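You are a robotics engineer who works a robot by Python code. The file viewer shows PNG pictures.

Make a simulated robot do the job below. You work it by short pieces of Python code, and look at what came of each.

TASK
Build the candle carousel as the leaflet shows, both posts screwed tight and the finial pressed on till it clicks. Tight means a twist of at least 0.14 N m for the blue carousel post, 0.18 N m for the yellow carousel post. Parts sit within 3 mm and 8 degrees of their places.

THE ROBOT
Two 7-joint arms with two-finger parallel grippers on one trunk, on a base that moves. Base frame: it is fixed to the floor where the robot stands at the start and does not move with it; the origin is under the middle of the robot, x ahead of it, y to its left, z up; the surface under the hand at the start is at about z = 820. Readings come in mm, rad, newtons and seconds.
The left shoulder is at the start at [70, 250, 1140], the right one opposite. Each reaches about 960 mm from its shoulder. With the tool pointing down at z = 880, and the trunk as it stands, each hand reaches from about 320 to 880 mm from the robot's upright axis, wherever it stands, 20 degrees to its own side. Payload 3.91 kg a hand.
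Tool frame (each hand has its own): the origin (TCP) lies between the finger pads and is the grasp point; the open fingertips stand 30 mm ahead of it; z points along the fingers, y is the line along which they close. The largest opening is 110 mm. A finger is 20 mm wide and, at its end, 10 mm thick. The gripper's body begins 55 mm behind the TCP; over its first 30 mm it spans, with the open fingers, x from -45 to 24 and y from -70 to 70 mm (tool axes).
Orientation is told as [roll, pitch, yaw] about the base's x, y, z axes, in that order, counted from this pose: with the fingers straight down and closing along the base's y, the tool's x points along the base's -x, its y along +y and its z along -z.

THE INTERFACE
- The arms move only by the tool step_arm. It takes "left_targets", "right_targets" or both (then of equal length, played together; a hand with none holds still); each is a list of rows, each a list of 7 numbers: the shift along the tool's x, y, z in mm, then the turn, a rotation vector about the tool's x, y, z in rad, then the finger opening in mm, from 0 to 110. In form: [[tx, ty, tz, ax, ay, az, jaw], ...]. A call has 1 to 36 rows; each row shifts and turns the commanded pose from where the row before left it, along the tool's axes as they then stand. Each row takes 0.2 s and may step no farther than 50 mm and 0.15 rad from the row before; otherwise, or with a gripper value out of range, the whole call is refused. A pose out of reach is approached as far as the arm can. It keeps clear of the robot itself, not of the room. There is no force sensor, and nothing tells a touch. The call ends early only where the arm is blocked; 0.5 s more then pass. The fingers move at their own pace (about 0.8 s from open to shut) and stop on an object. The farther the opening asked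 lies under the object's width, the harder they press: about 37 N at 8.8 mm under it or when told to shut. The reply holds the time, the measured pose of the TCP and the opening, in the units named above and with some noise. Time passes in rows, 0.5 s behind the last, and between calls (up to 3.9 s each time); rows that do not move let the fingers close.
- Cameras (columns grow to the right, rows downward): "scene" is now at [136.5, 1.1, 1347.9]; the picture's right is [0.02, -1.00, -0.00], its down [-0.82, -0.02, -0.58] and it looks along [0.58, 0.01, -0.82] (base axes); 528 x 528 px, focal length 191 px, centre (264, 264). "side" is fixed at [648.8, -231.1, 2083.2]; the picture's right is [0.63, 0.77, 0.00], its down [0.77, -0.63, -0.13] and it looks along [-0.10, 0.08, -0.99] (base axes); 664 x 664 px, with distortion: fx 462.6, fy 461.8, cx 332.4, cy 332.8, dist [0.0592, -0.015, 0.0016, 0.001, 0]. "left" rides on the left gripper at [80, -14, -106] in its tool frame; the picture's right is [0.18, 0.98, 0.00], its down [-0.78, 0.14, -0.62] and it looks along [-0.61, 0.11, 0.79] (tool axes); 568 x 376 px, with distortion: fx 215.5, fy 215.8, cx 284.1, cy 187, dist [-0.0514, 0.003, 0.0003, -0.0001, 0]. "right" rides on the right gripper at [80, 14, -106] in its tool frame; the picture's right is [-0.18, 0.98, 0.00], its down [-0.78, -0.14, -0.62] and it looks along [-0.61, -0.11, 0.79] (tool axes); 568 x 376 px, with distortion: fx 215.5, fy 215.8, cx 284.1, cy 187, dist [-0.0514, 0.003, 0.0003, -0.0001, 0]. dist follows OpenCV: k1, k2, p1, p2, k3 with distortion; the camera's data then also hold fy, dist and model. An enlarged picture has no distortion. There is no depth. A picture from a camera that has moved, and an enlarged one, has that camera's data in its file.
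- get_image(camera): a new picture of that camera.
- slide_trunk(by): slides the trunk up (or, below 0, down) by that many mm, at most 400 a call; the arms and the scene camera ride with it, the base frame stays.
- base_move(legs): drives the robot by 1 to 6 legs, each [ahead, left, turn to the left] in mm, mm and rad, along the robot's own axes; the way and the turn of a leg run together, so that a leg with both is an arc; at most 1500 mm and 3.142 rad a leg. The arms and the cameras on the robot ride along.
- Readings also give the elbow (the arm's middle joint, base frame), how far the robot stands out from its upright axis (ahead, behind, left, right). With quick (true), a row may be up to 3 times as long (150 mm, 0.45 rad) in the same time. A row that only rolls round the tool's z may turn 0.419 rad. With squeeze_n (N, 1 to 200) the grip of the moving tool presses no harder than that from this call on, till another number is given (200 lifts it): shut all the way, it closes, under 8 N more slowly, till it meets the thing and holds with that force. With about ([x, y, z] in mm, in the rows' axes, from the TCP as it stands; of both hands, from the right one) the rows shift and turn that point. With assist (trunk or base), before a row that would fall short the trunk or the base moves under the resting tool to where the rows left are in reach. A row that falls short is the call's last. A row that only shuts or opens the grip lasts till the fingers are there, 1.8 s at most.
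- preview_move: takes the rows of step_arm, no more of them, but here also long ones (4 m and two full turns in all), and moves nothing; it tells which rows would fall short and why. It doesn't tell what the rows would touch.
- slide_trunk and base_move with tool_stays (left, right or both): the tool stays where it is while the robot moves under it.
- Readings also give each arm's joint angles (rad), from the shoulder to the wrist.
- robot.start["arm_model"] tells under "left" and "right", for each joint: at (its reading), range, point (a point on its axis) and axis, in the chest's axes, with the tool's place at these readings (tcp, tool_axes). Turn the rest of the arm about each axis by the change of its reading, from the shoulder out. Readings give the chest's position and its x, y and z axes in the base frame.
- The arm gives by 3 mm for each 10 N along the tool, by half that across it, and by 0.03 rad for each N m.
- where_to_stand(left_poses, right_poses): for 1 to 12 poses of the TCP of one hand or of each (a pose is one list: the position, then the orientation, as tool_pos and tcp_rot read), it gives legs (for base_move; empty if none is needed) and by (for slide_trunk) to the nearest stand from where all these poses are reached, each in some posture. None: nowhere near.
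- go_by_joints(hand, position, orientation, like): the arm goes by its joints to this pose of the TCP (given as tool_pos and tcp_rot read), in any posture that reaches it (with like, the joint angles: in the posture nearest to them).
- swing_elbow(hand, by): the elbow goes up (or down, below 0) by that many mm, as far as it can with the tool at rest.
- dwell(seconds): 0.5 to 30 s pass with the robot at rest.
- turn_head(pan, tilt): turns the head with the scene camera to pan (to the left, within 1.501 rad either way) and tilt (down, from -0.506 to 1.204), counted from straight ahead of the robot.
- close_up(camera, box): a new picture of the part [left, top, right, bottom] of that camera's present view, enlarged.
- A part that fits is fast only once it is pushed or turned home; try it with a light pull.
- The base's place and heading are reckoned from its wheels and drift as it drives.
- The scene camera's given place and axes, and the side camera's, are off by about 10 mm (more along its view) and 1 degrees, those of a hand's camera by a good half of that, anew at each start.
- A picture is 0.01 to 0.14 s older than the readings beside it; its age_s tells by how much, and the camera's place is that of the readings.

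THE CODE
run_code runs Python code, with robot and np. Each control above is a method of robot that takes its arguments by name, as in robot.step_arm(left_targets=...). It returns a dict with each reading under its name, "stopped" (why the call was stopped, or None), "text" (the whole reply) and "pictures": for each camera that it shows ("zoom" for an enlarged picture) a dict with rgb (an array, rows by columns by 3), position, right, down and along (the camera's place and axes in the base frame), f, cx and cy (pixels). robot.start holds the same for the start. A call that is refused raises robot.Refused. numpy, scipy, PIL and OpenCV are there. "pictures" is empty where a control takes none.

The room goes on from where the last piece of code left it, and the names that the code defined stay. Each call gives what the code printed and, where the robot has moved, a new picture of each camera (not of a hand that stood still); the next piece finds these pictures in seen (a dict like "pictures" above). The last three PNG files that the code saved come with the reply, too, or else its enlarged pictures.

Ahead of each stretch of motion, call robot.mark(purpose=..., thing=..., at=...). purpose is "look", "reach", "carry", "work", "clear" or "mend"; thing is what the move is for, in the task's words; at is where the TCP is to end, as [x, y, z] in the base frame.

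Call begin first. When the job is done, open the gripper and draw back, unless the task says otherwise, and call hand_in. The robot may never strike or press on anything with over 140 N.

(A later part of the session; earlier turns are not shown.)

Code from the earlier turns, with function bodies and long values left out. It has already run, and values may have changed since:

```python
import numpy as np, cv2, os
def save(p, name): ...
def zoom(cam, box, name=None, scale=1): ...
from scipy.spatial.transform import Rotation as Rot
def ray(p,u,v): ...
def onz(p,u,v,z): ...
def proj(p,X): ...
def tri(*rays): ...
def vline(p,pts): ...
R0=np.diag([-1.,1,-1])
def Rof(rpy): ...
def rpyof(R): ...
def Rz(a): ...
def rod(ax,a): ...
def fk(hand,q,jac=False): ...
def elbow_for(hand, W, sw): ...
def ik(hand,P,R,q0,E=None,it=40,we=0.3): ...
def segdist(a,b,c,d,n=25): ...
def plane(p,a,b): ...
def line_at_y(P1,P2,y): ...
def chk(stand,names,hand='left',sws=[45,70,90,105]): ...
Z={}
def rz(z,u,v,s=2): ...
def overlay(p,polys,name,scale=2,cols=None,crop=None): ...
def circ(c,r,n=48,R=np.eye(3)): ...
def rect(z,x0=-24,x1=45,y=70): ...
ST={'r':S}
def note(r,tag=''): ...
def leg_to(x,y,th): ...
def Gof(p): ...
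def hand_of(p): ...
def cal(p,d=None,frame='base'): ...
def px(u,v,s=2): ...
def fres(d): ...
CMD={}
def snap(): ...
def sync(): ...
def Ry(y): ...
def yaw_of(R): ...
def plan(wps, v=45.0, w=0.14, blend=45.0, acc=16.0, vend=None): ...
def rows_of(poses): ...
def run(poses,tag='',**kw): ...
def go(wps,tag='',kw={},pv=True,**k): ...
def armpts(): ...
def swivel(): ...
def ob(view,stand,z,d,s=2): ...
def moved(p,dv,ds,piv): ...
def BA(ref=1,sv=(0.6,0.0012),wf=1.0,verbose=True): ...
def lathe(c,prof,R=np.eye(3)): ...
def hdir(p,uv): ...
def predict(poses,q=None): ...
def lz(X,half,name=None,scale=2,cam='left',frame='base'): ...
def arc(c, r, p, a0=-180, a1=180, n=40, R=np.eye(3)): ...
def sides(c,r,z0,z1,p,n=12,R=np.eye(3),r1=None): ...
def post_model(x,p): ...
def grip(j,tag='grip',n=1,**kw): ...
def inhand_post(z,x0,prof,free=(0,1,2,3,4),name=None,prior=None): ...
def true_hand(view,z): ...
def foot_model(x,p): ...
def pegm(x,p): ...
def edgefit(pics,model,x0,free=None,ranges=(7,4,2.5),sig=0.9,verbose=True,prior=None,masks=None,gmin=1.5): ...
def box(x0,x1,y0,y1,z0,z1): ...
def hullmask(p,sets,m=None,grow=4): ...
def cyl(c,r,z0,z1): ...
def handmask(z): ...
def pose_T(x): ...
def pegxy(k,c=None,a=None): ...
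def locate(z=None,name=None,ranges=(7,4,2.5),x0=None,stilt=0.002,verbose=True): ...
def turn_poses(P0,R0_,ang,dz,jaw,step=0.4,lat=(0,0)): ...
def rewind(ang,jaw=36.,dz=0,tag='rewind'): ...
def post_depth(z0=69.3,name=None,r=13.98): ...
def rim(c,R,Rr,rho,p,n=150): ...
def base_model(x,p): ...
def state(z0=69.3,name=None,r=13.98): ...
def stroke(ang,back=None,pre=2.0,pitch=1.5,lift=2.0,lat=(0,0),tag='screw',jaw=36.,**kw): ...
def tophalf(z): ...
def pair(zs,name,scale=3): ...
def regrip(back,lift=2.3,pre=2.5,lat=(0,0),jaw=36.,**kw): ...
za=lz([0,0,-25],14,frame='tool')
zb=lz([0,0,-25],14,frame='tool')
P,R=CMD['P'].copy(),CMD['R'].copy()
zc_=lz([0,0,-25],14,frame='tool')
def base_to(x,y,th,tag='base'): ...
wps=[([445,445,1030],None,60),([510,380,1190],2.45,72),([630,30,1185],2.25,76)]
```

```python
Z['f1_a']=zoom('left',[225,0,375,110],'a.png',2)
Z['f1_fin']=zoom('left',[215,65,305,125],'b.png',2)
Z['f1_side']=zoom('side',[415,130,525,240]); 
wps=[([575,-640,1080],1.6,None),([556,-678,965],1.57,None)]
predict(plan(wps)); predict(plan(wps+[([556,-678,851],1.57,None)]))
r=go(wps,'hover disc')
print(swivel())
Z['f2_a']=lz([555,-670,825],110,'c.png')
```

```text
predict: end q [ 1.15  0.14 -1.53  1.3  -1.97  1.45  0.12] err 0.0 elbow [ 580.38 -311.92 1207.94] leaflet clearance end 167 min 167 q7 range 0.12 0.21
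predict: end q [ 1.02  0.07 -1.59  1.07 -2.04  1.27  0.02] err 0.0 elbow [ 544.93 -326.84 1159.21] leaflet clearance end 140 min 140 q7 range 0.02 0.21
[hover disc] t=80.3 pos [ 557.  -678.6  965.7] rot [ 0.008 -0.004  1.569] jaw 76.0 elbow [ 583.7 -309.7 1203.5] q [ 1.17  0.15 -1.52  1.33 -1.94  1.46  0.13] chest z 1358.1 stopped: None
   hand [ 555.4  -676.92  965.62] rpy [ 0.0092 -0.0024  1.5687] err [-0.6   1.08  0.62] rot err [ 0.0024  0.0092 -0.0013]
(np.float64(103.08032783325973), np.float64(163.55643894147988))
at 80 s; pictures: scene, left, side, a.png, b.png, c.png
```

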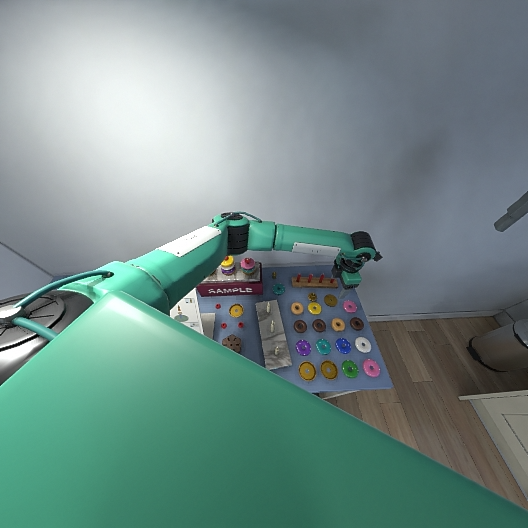

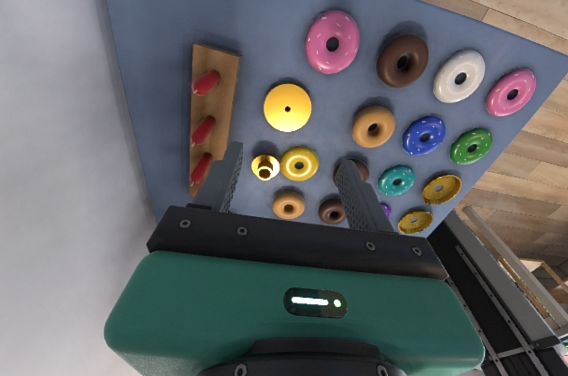

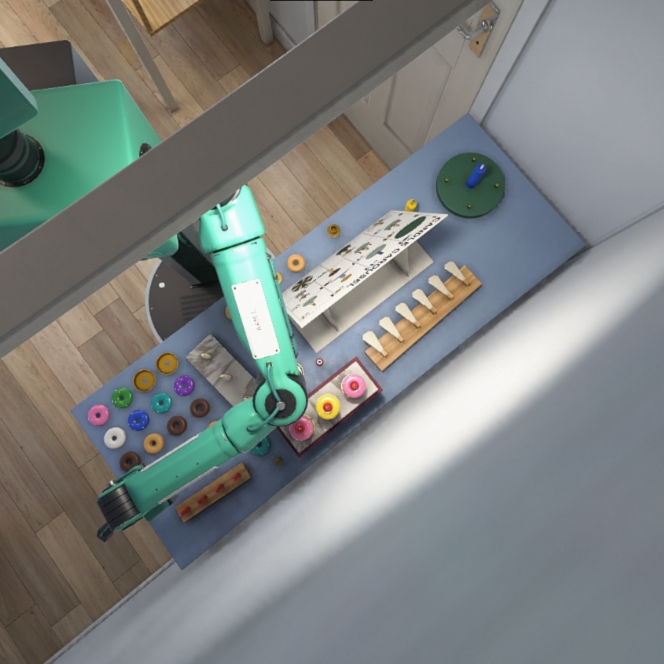

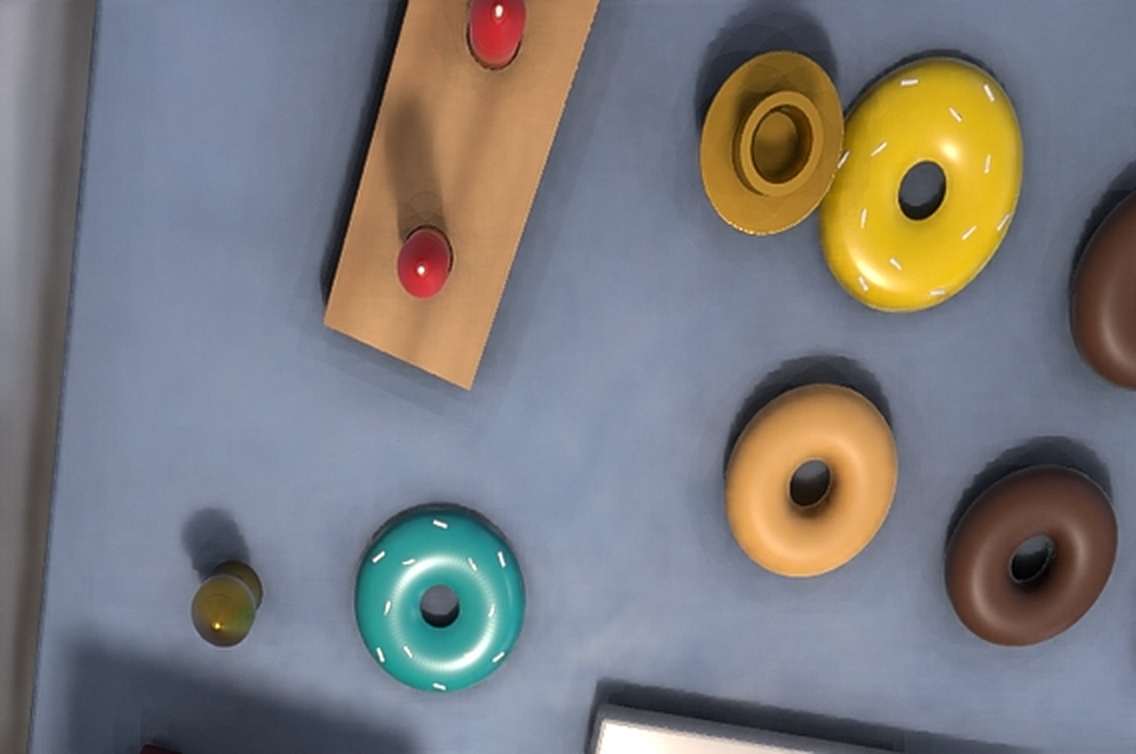

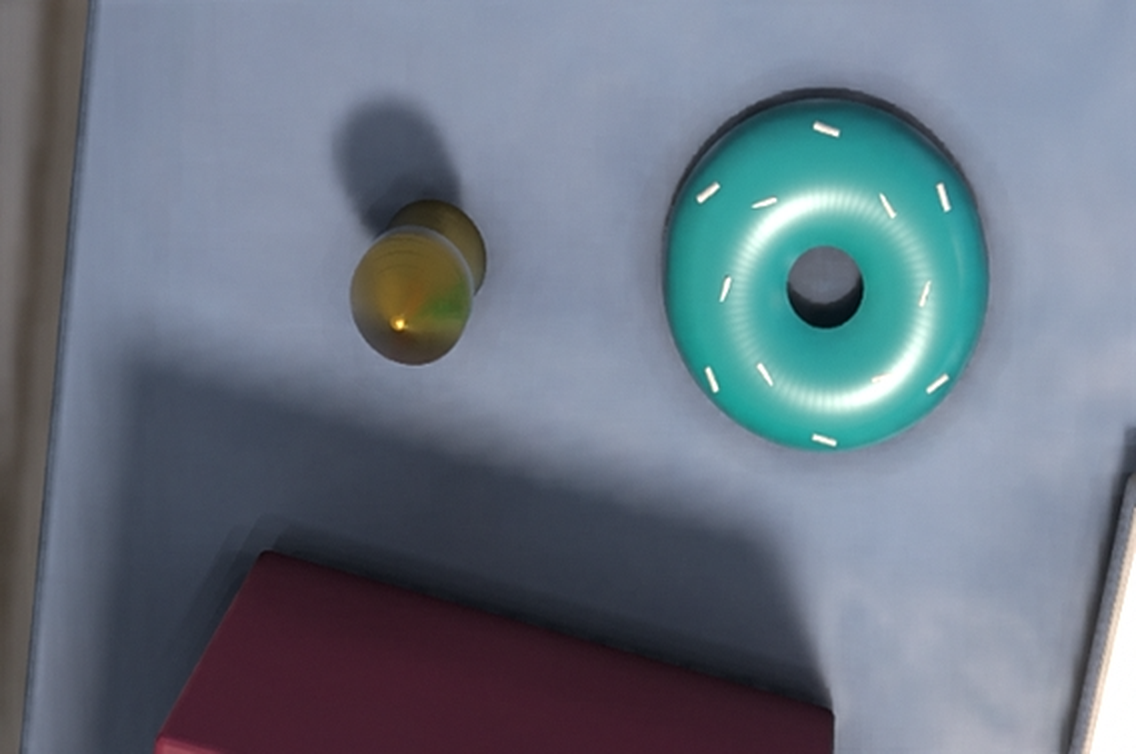

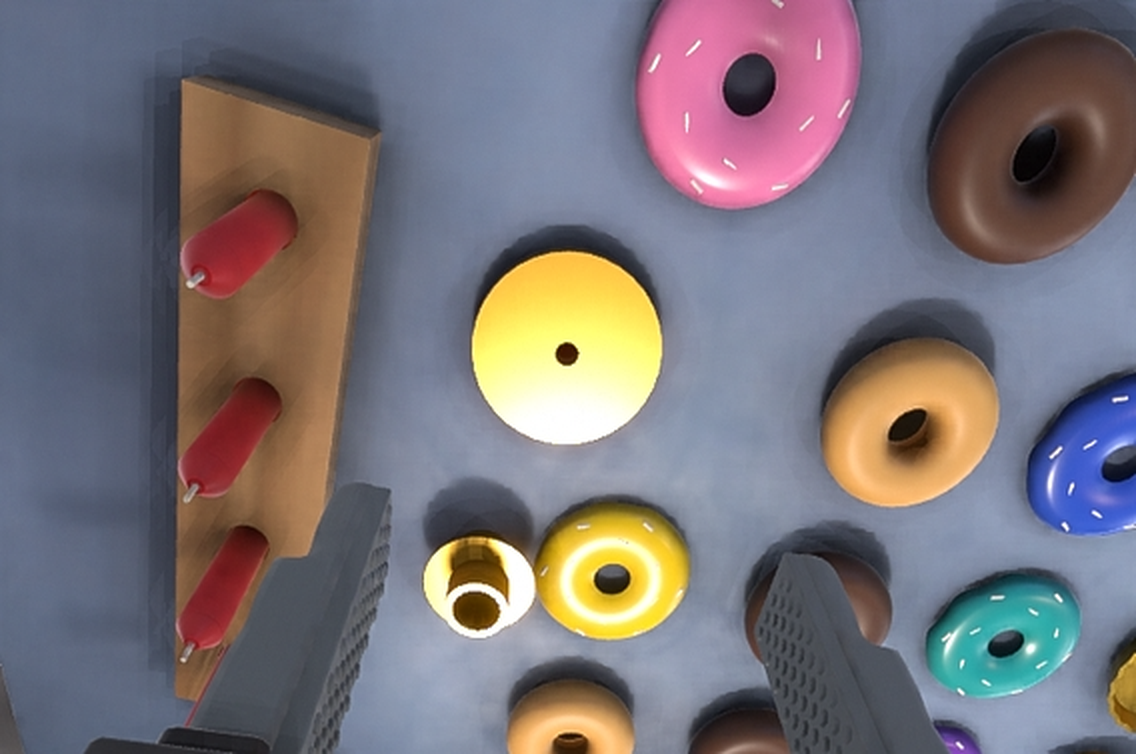

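```python
Z['f2_disc']=lz([555,-678,825],36,'a.png')
Z['f2_cup']=lz([570,-600,835],30,'b.png')
Z['f2_cand']=zoom('left',[165,35,255,200],'c.png',2)
```

```text
at 80 s; pictures: a.png, b.png, c.png
```

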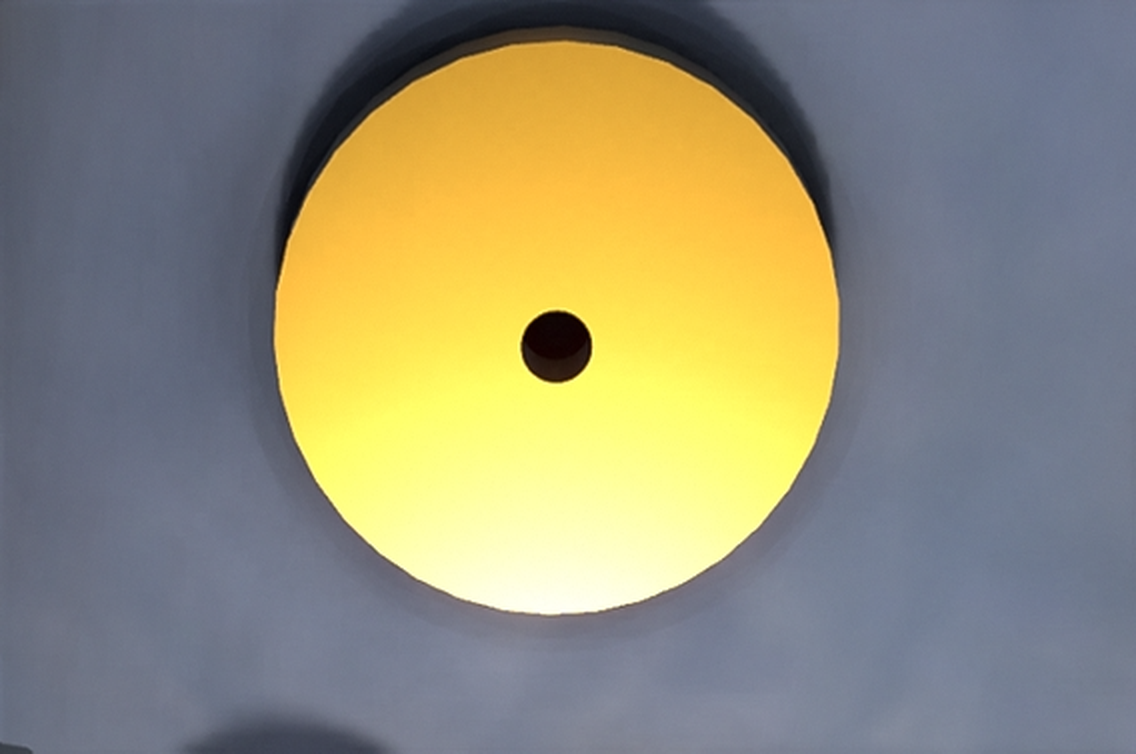

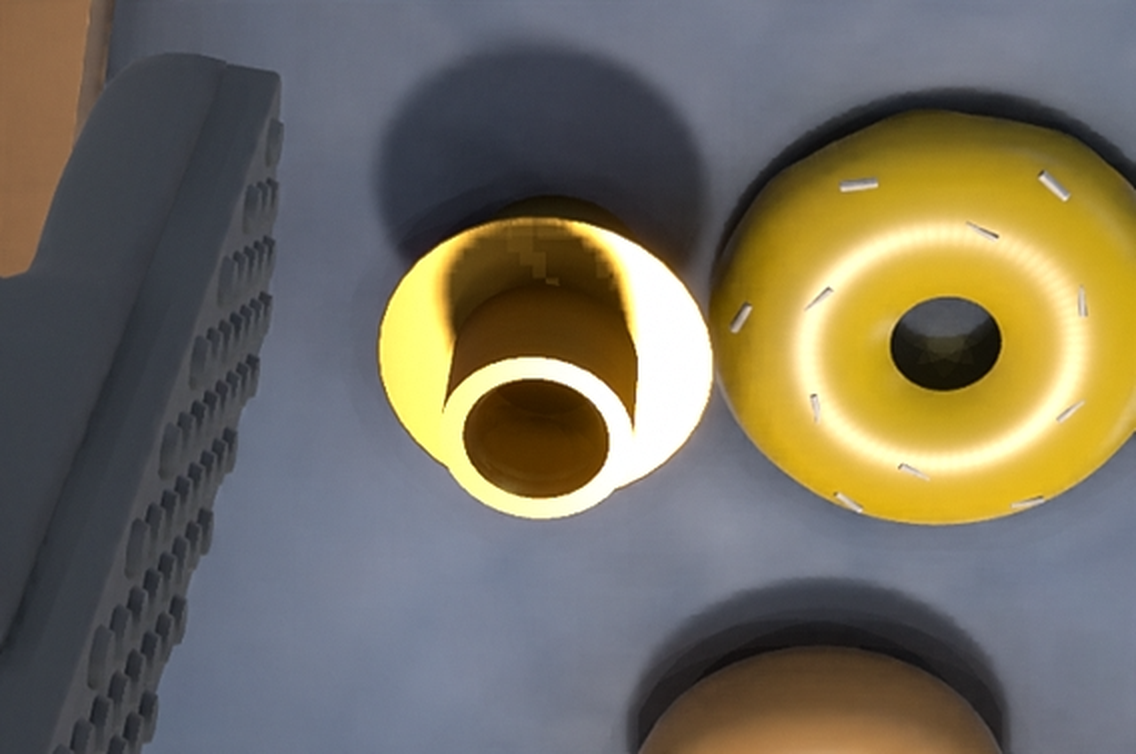

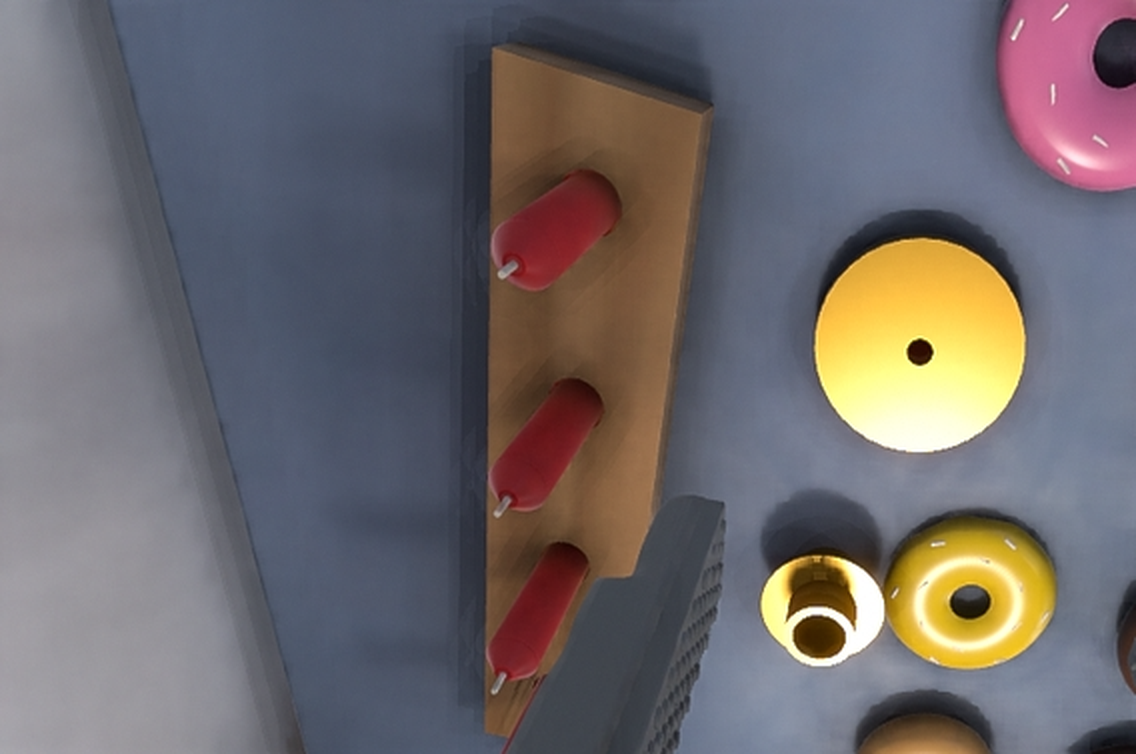

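```python
pd=cal(Z['f2_disc'])
c=onz(pd,*px(556,346),826); print(c)
def disc_model(x,p,R=np.eye(3)):
    c=np.array(x[:3]); return [circ(c,x[3],72,R),circ(c,x[4],24,R)]
xd=edgefit([pd],disc_model,[c[0],c[1],826,30,3.8],free=(0,1,3,4),ranges=(6,3,2))
for t in (5,6,7,8): print(t,(proj(pd,arc(xd[:3]-[0,0,t],xd[3],pd,0,0,1))[0]+.5)*2-.5)
overlay(pd,disc_model(xd,pd)+[arc(xd[:3]-[0,0,6],xd[3],pd,-60,60)],'a.png')
pc=cal(Z['f2_cup']); pc1=cal(Z['f1_a'])
X,e=tri(ray(pc,*px(537,437)),ray(pc1,*px(782,145))); print('cup top',X,e)
def cup_model(x,p):
    c=np.array([x[0],x[1],0]); return [circ(c+[0,0,x[2]],x[3],40),circ(c+[0,0,x[2]],x[4],40),arc(c+[0,0,x[5]],x[6],p,-120,120,50)]
xc=edgefit([pc],cup_model,[X[0],X[1],X[2],8,10.5,X[2]-14,19.5],free=(0,1,3,4,5,6),ranges=(8,4,2))
overlay(pc,cup_model(xc,pc)+[arc([xc[0],xc[1],820.3],10.5,pc,-60,60)],'b.png')
print('yellow donut',onz(pc,*px(945,343),826),'pink',onz(cal(Z['f2_a']),*px(749,85),826),'tan',onz(cal(Z['f2_a']),*px(908,424),830),'rack',onz(cal(Z['f2_a']),*px(372,138),836),onz(cal(Z['f2_a']),*px(182,80),836))
```

```text
[ 557.9  -682.13  826.  ]
fit [ 557.8653 -682.0612  826.       30.0574    3.5261] median px 0.23 n 83/98
5 [542.02   6.46]
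6 [541.92   4.05]
7 [541.82   1.65]
8 [541.72  -0.73]
cup top [ 573.54 -604.25  852.72] [0.3084305757100917, 0.3084305757100704]
fit [ 573.8777 -604.0371  852.7233    7.9108   10.5774  837.546    18.7962] median px 0.02 n 129/132
yellow donut [ 527.7  -607.29  826.  ] pink [ 525.24 -755.15  826.  ] tan [ 450.58 -680.41  830.  ] rack [ 615.78 -729.    836.  ] [ 660.97 -733.15  836.  ]
at 80 s; pictures: a.png, b.png
```

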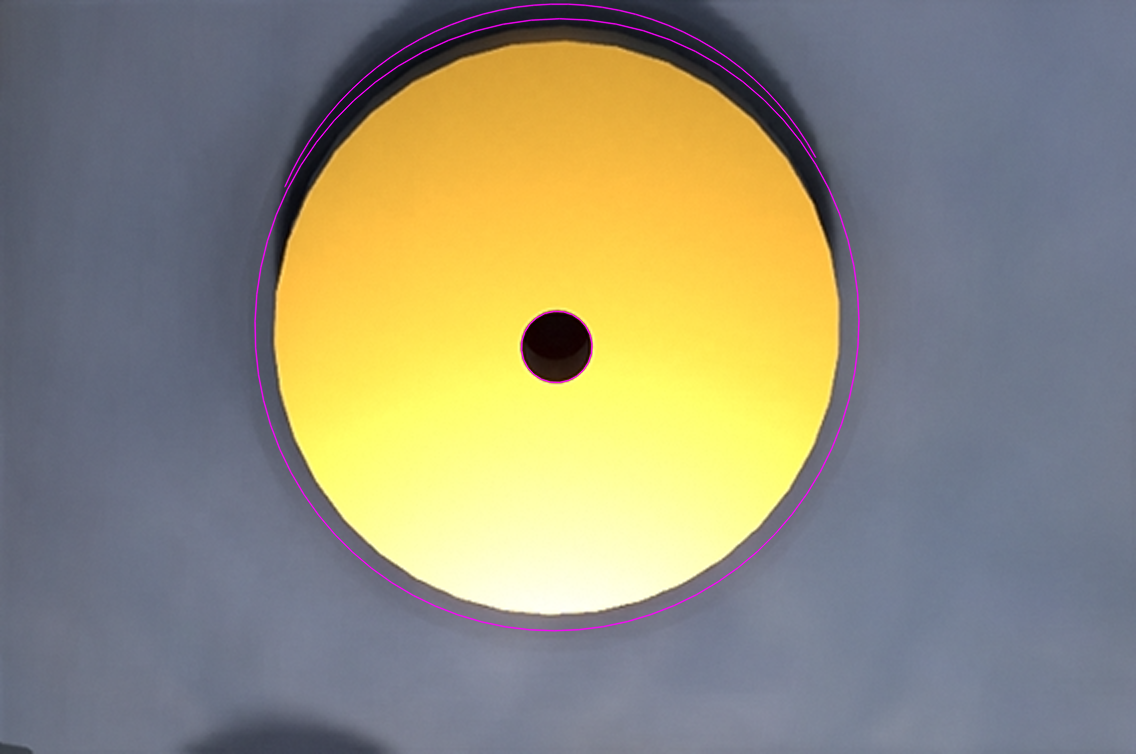

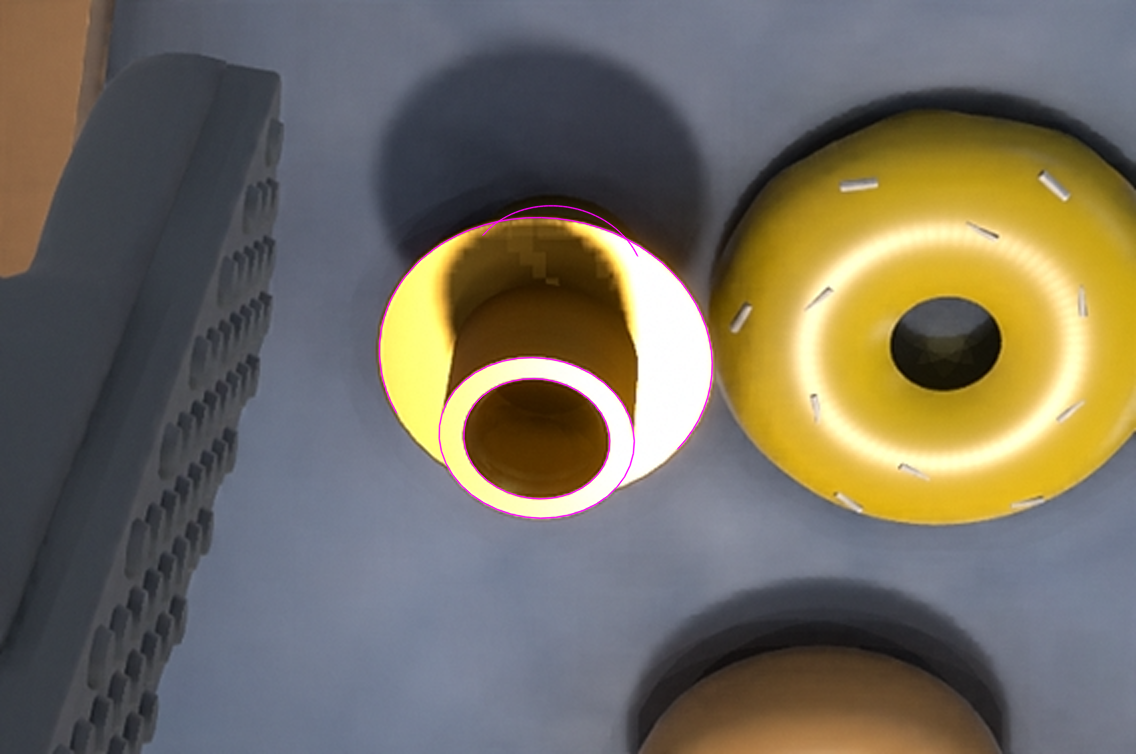

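```python
xd=edgefit([pd],disc_model,[c[0],c[1],826,28,3.5],free=(0,1,3,4),ranges=(4,2))
dP=np.array([xd[0],xd[1],852.3])-ST['P']; print(dP)
P=CMD['P']+dP
r=go([(P+[0,0,45],None,68),(P,None,68)],'down to disc',v=35,acc=12,vend=3)
Z['f3']=lz([0,0,25],36,'a.png',frame='tool')
pt=cal(Z['f3'],frame='tool')
def disc_tool(x,p):
    R=Rot.from_rotvec([x[5],x[6],0]).as_matrix()@R0; return disc_model(x,p,R)
m=handmask(Z['f3'])
xt=edgefit([pt],disc_tool,[0,0,26,xd[3],xd[4],0,0],free=(0,1,2),ranges=(16,8,3),masks=[m])
overlay(pt,disc_tool(xt,pt),'a.png')
```

```text
fit [ 557.8759 -682.0408  826.       28.1303    3.5306] median px 0.07 n 98/98
[   2.48   -5.12 -113.32]
[down to disc] t=81.8 pos [ 559.8 -683.3  858. ] rot [ 0.01  -0.001  1.567] jaw 68.1 elbow [ 549.3 -327.3 1160.3] q [ 1.05  0.07 -1.59  1.08 -2.01  1.29  0.02] chest z 1358.9 stopped: None
   hand [ 560.12 -682.93  858.14] rpy [ 0.0109 -0.0009  1.5661] err [1.64 0.2  6.46] rot err [ 0.001   0.0109 -0.0039]
fit [ 4.9055 -3.1894 17.9009 28.1303  3.5306  0.      0.    ] median px 0.35 n 41/98
at 82 s; pictures: scene, left, side, a.png
```

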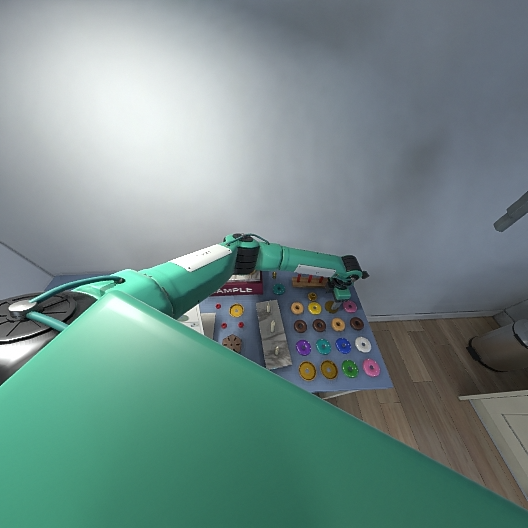

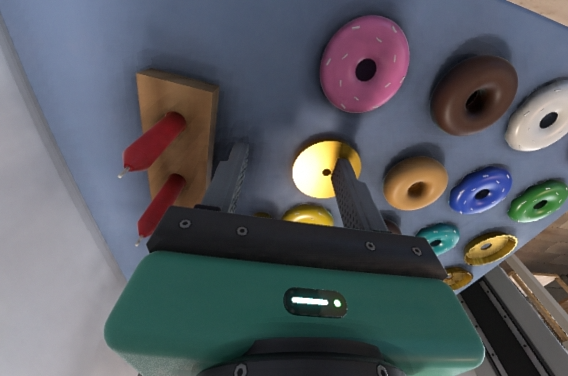

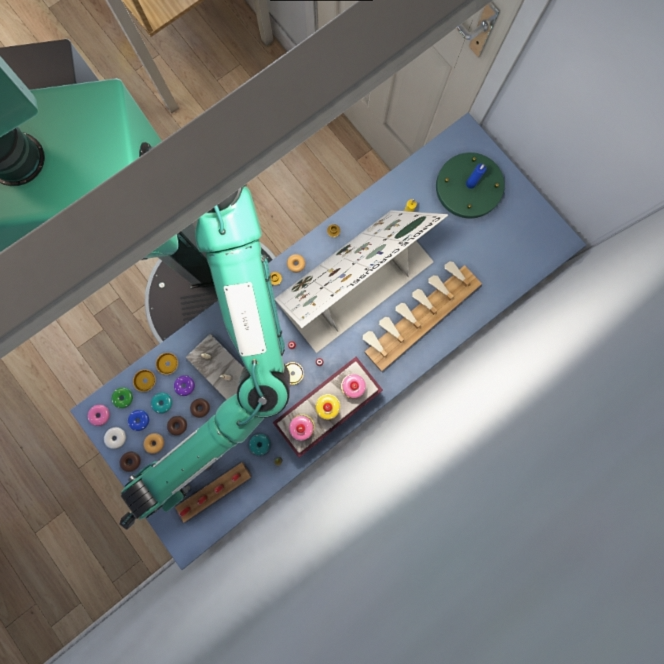

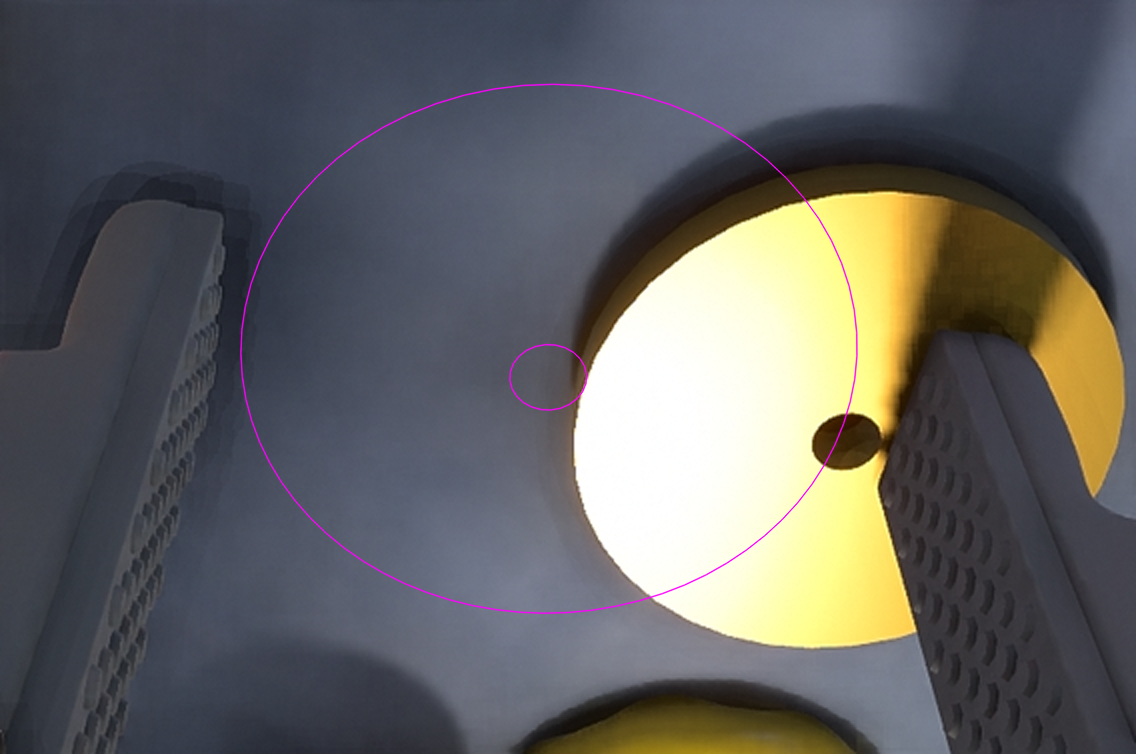

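```python
p=cal(ST['p'])
print('disc',onz(p,326.5,172,826),'pink',onz(p,366,69,826),'tan',onz(p,416,189,830),'rack',onz(p,216,91,836),onz(p,136,74,836))
Z['f3_all']=zoom('left',[100,0,470,245],'a.png',2)
zz=zoom('side',[120,410,240,530],'b.png',1.6)
zz=zoom('scene',[280,250,380,350],'c.png',2)
print(r['text'])
```

```text
disc [ 529.02 -676.93  826.  ] pink [ 526.64 -756.08  826.  ] tan [ 447.08 -675.67  830.  ] rack [ 616.29 -729.7   836.  ] [ 663.83 -732.52  836.  ]
t: 81.8
left_tool_pos: [559.8, -683.3, 858.0]
left_tcp_rot: [0.01, -0.001, 1.567]
left_grip_width: 68.1
left_joint angles: [1.051, 0.066, -1.588, 1.079, -2.007, 1.292, 0.016]
left_elbow: [549.3, -327.3, 1160.3]
right_tool_pos: [396.2, -856.4, 1365.3]
right_tcp_rot: [0.002, -0.002, -0.513]
right_grip_width: 110.2
right_joint angles: [1.684, 0.874, -1.183, 1.805, -1.377, 2.011, -2.155]
right_elbow: [85.2, -988.3, 1399.7]
left joints allow a turn about the tool's z of: [2.967, -3.316]
trunk travel left (down, up): [-795.0, 145.0]
robot x, y, heading: [60.9, -346.6, -0.515]
stands out: [679.0, 290.0, 328.0, 629.0]
chest position: [62.0, -350.8, 1358.9]
chest axes: [[0.8721, -0.4893, -0.0029], [0.4893, 0.8721, 0.0011], [0.002, -0.0023, 1.0]]
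head pan, tilt: [0.449, 0.899]
at 82 s; pictures: a.png, b.png, c.png
```

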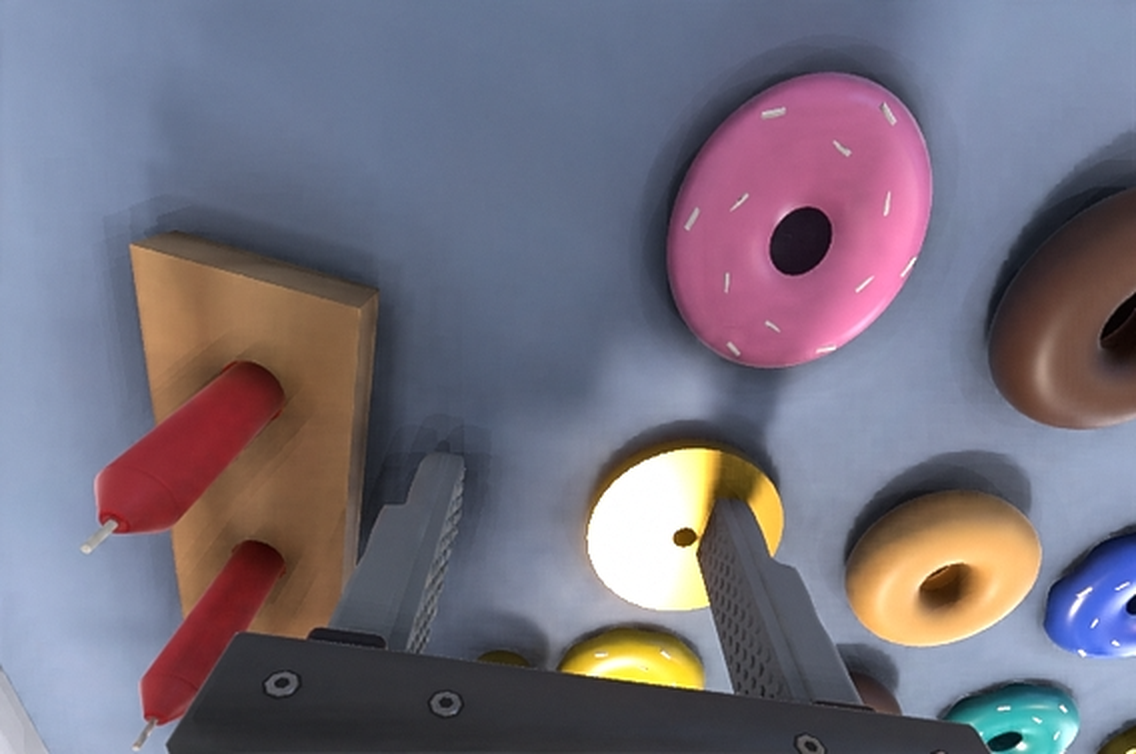

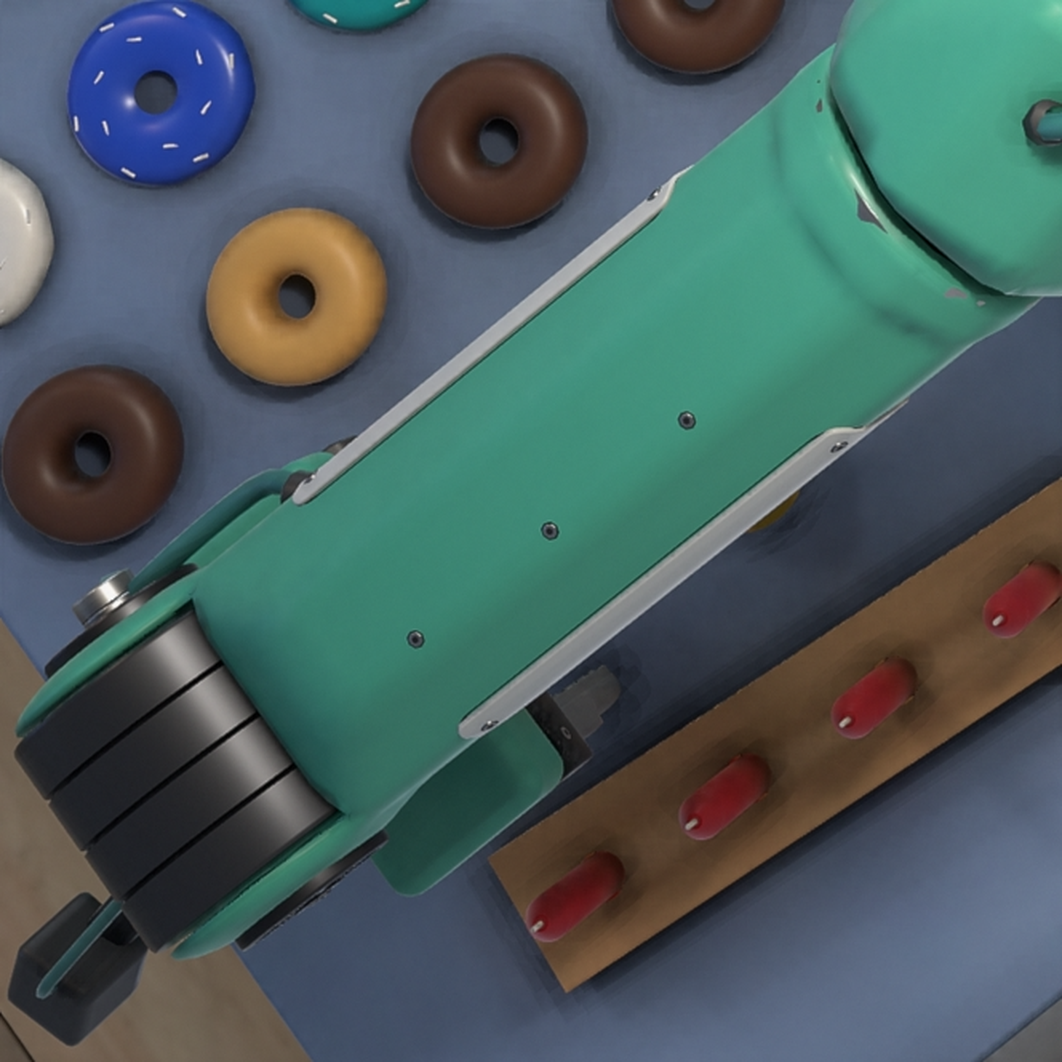

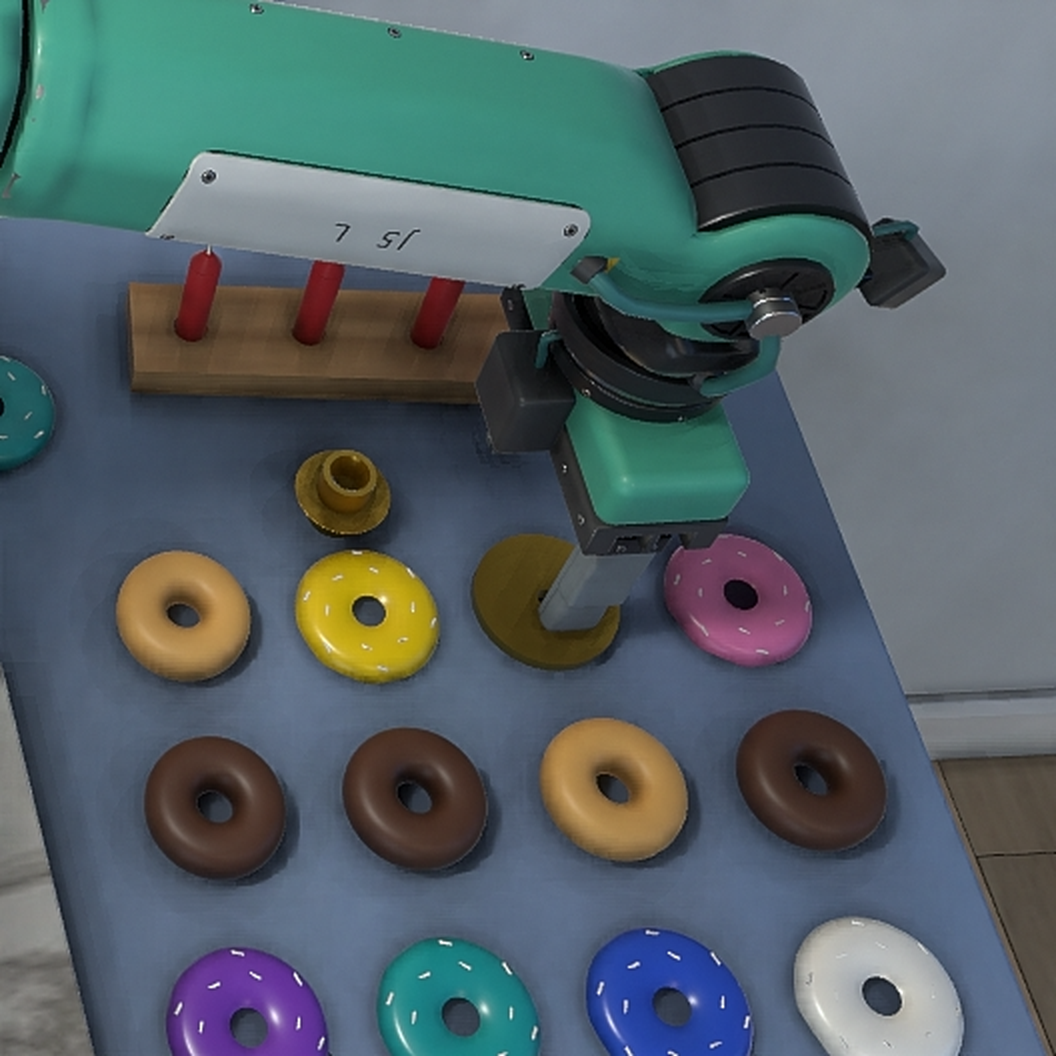

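```python
pd=cal(Z['f3']); c=onz(pd,*px(846,441),827)
xd2=edgefit([pd],disc_model,[c[0],c[1],827,28.1,3.53],free=(0,1,2),ranges=(8,4,2),masks=[handmask(Z['f3'])])
robot.mark(purpose="mend", thing="disc", at=[529,-678,851])
P=np.array([xd2[0]-0.5,xd2[1]-0.5,872.])
r=go([(CMD['P']+[0,0,22],None,66),(P,None,66)],'over disc',v=20,acc=10,blend=10)
Z['f4']=lz([0,0,46],36,frame='tool'); pd=cal(Z['f4'])
xd3=edgefit([pd],disc_model,[xd2[0],xd2[1],826,28.1,3.53],free=(0,1,2),ranges=(12,6,3),masks=[handmask(Z['f4'])])
overlay(pd,disc_model(xd3,pd),'a.png'); print('disc minus hand',xd3[:3]-ST['P'])
```

```text
fit [ 529.5923 -677.6414  827.6775   28.1       3.53  ] median px 0.01 n 82/98
[over disc] t=82.9 pos [ 530.1 -678.4  874.7] rot [ 0.004 -0.001  1.572] jaw 66.3 elbow [ 556.4 -318.9 1162.9] q [ 1.06  0.09 -1.6   1.22 -2.03  1.33  0.13] chest z 1358.3 stopped: None
   hand [ 530.49 -677.64  874.5 ] rpy [ 0.0019 -0.0034  1.5709] err [1.4 0.5 2.5] rot err [0.0034 0.0019 0.0009]
fit [ 529.3397 -677.8537  827.4734   28.1       3.53  ] median px 0.04 n 98/98
disc minus hand [ -1.15  -0.21 -47.03]
at 83 s; pictures: scene, left, side, a.png
```

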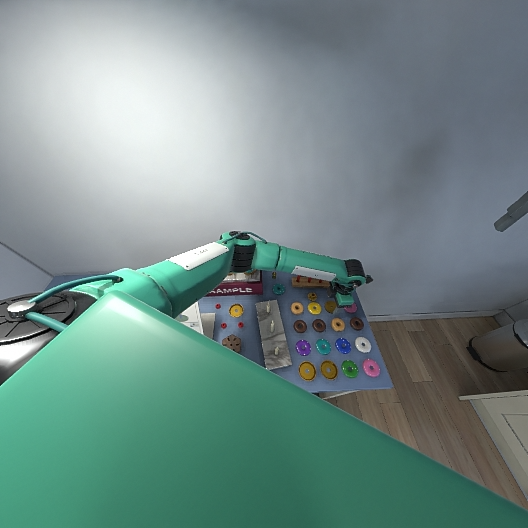

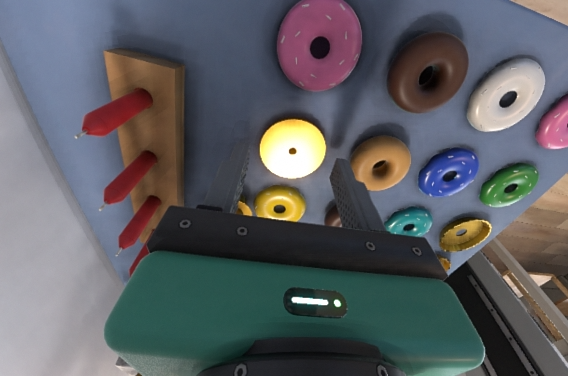

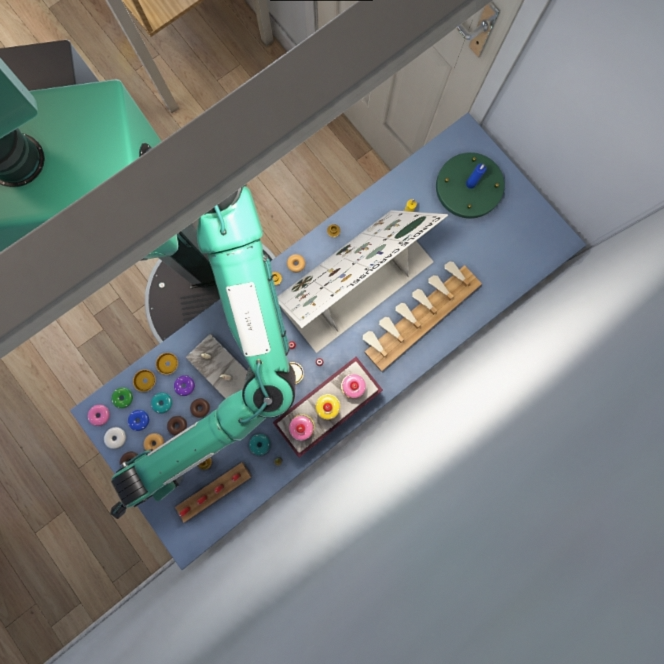

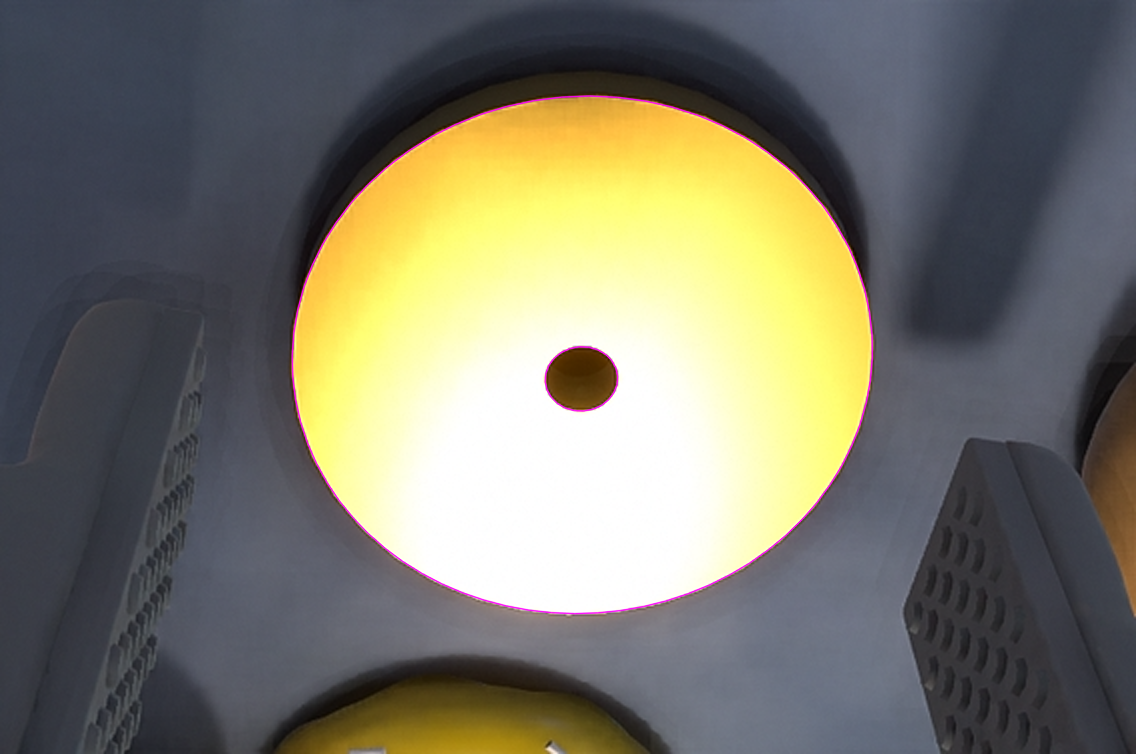

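```python
robot.mark(purpose="reach", thing="disc", at=[529.3,-677.9,852])
P=CMD['P']+[-1.0,-0.2,-22.3]
r=go([(P,None,64)],'at disc',v=15,acc=10,vend=3)
Z['f5']=lz([0,0,25],36,frame='tool'); pt=cal(Z['f5'],frame='tool')
xt=edgefit([pt],disc_tool,[0,0,24.7,28.1,3.53,0,0],free=(0,1,2),ranges=(16,8,3),masks=[handmask(Z['f5'])])
if abs(xt[0])<2 and abs(xt[1])<3 and 23.5<xt[2]<26.3:
    r=grip(0,'grip disc',squeeze_n=22)
    Z['f6']=lz([0,0,25],36,frame='tool'); pt=cal(Z['f6'],frame='tool')
    xt=edgefit([pt],disc_tool,xt,free=(0,1,2),ranges=(12,6,3),masks=[handmask(Z['f6'])])
overlay(pt,disc_tool(xt,pt),'a.png')
```

```text
[at disc] t=84.0 pos [ 529.8 -679.2  852.3] rot [ 0.006 -0.001  1.571] jaw 64.0 elbow [ 549.4 -325.2 1155.2] q [ 1.03  0.08 -1.61  1.17 -2.04  1.3   0.11] chest z 1358.3 stopped: None
   hand [ 528.79 -677.91  853.4 ] rpy [ 0.0069 -0.0025  1.5694] err [0.7  0.43 3.7 ] rot err [ 0.0025  0.0068 -0.0006]
fit [-0.5242  0.0548 24.7315 28.1     3.53    0.      0.    ] median px 0.24 n 98/98
[grip disc] t=84.9 pos [ 529.9 -678.8  852.1] rot [0.007 0.002 1.57 ] jaw 55.4 elbow [ 546.4 -321.3 1152. ] q [ 1.03  0.08 -1.61  1.17 -2.04  1.29  0.11] chest z 1358.3 stopped: None
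   hand [ 528.2  -678.45  851.13] rpy [0.0063 0.0045 1.5687] err [ 0.11 -0.11  1.43] rot err [-0.0045  0.0063 -0.0013]
fit [-0.5327 -0.1011 24.2813 28.1     3.53    0.      0.    ] median px 0.23 n 82/98
at 85 s; pictures: scene, left, side, a.png
```

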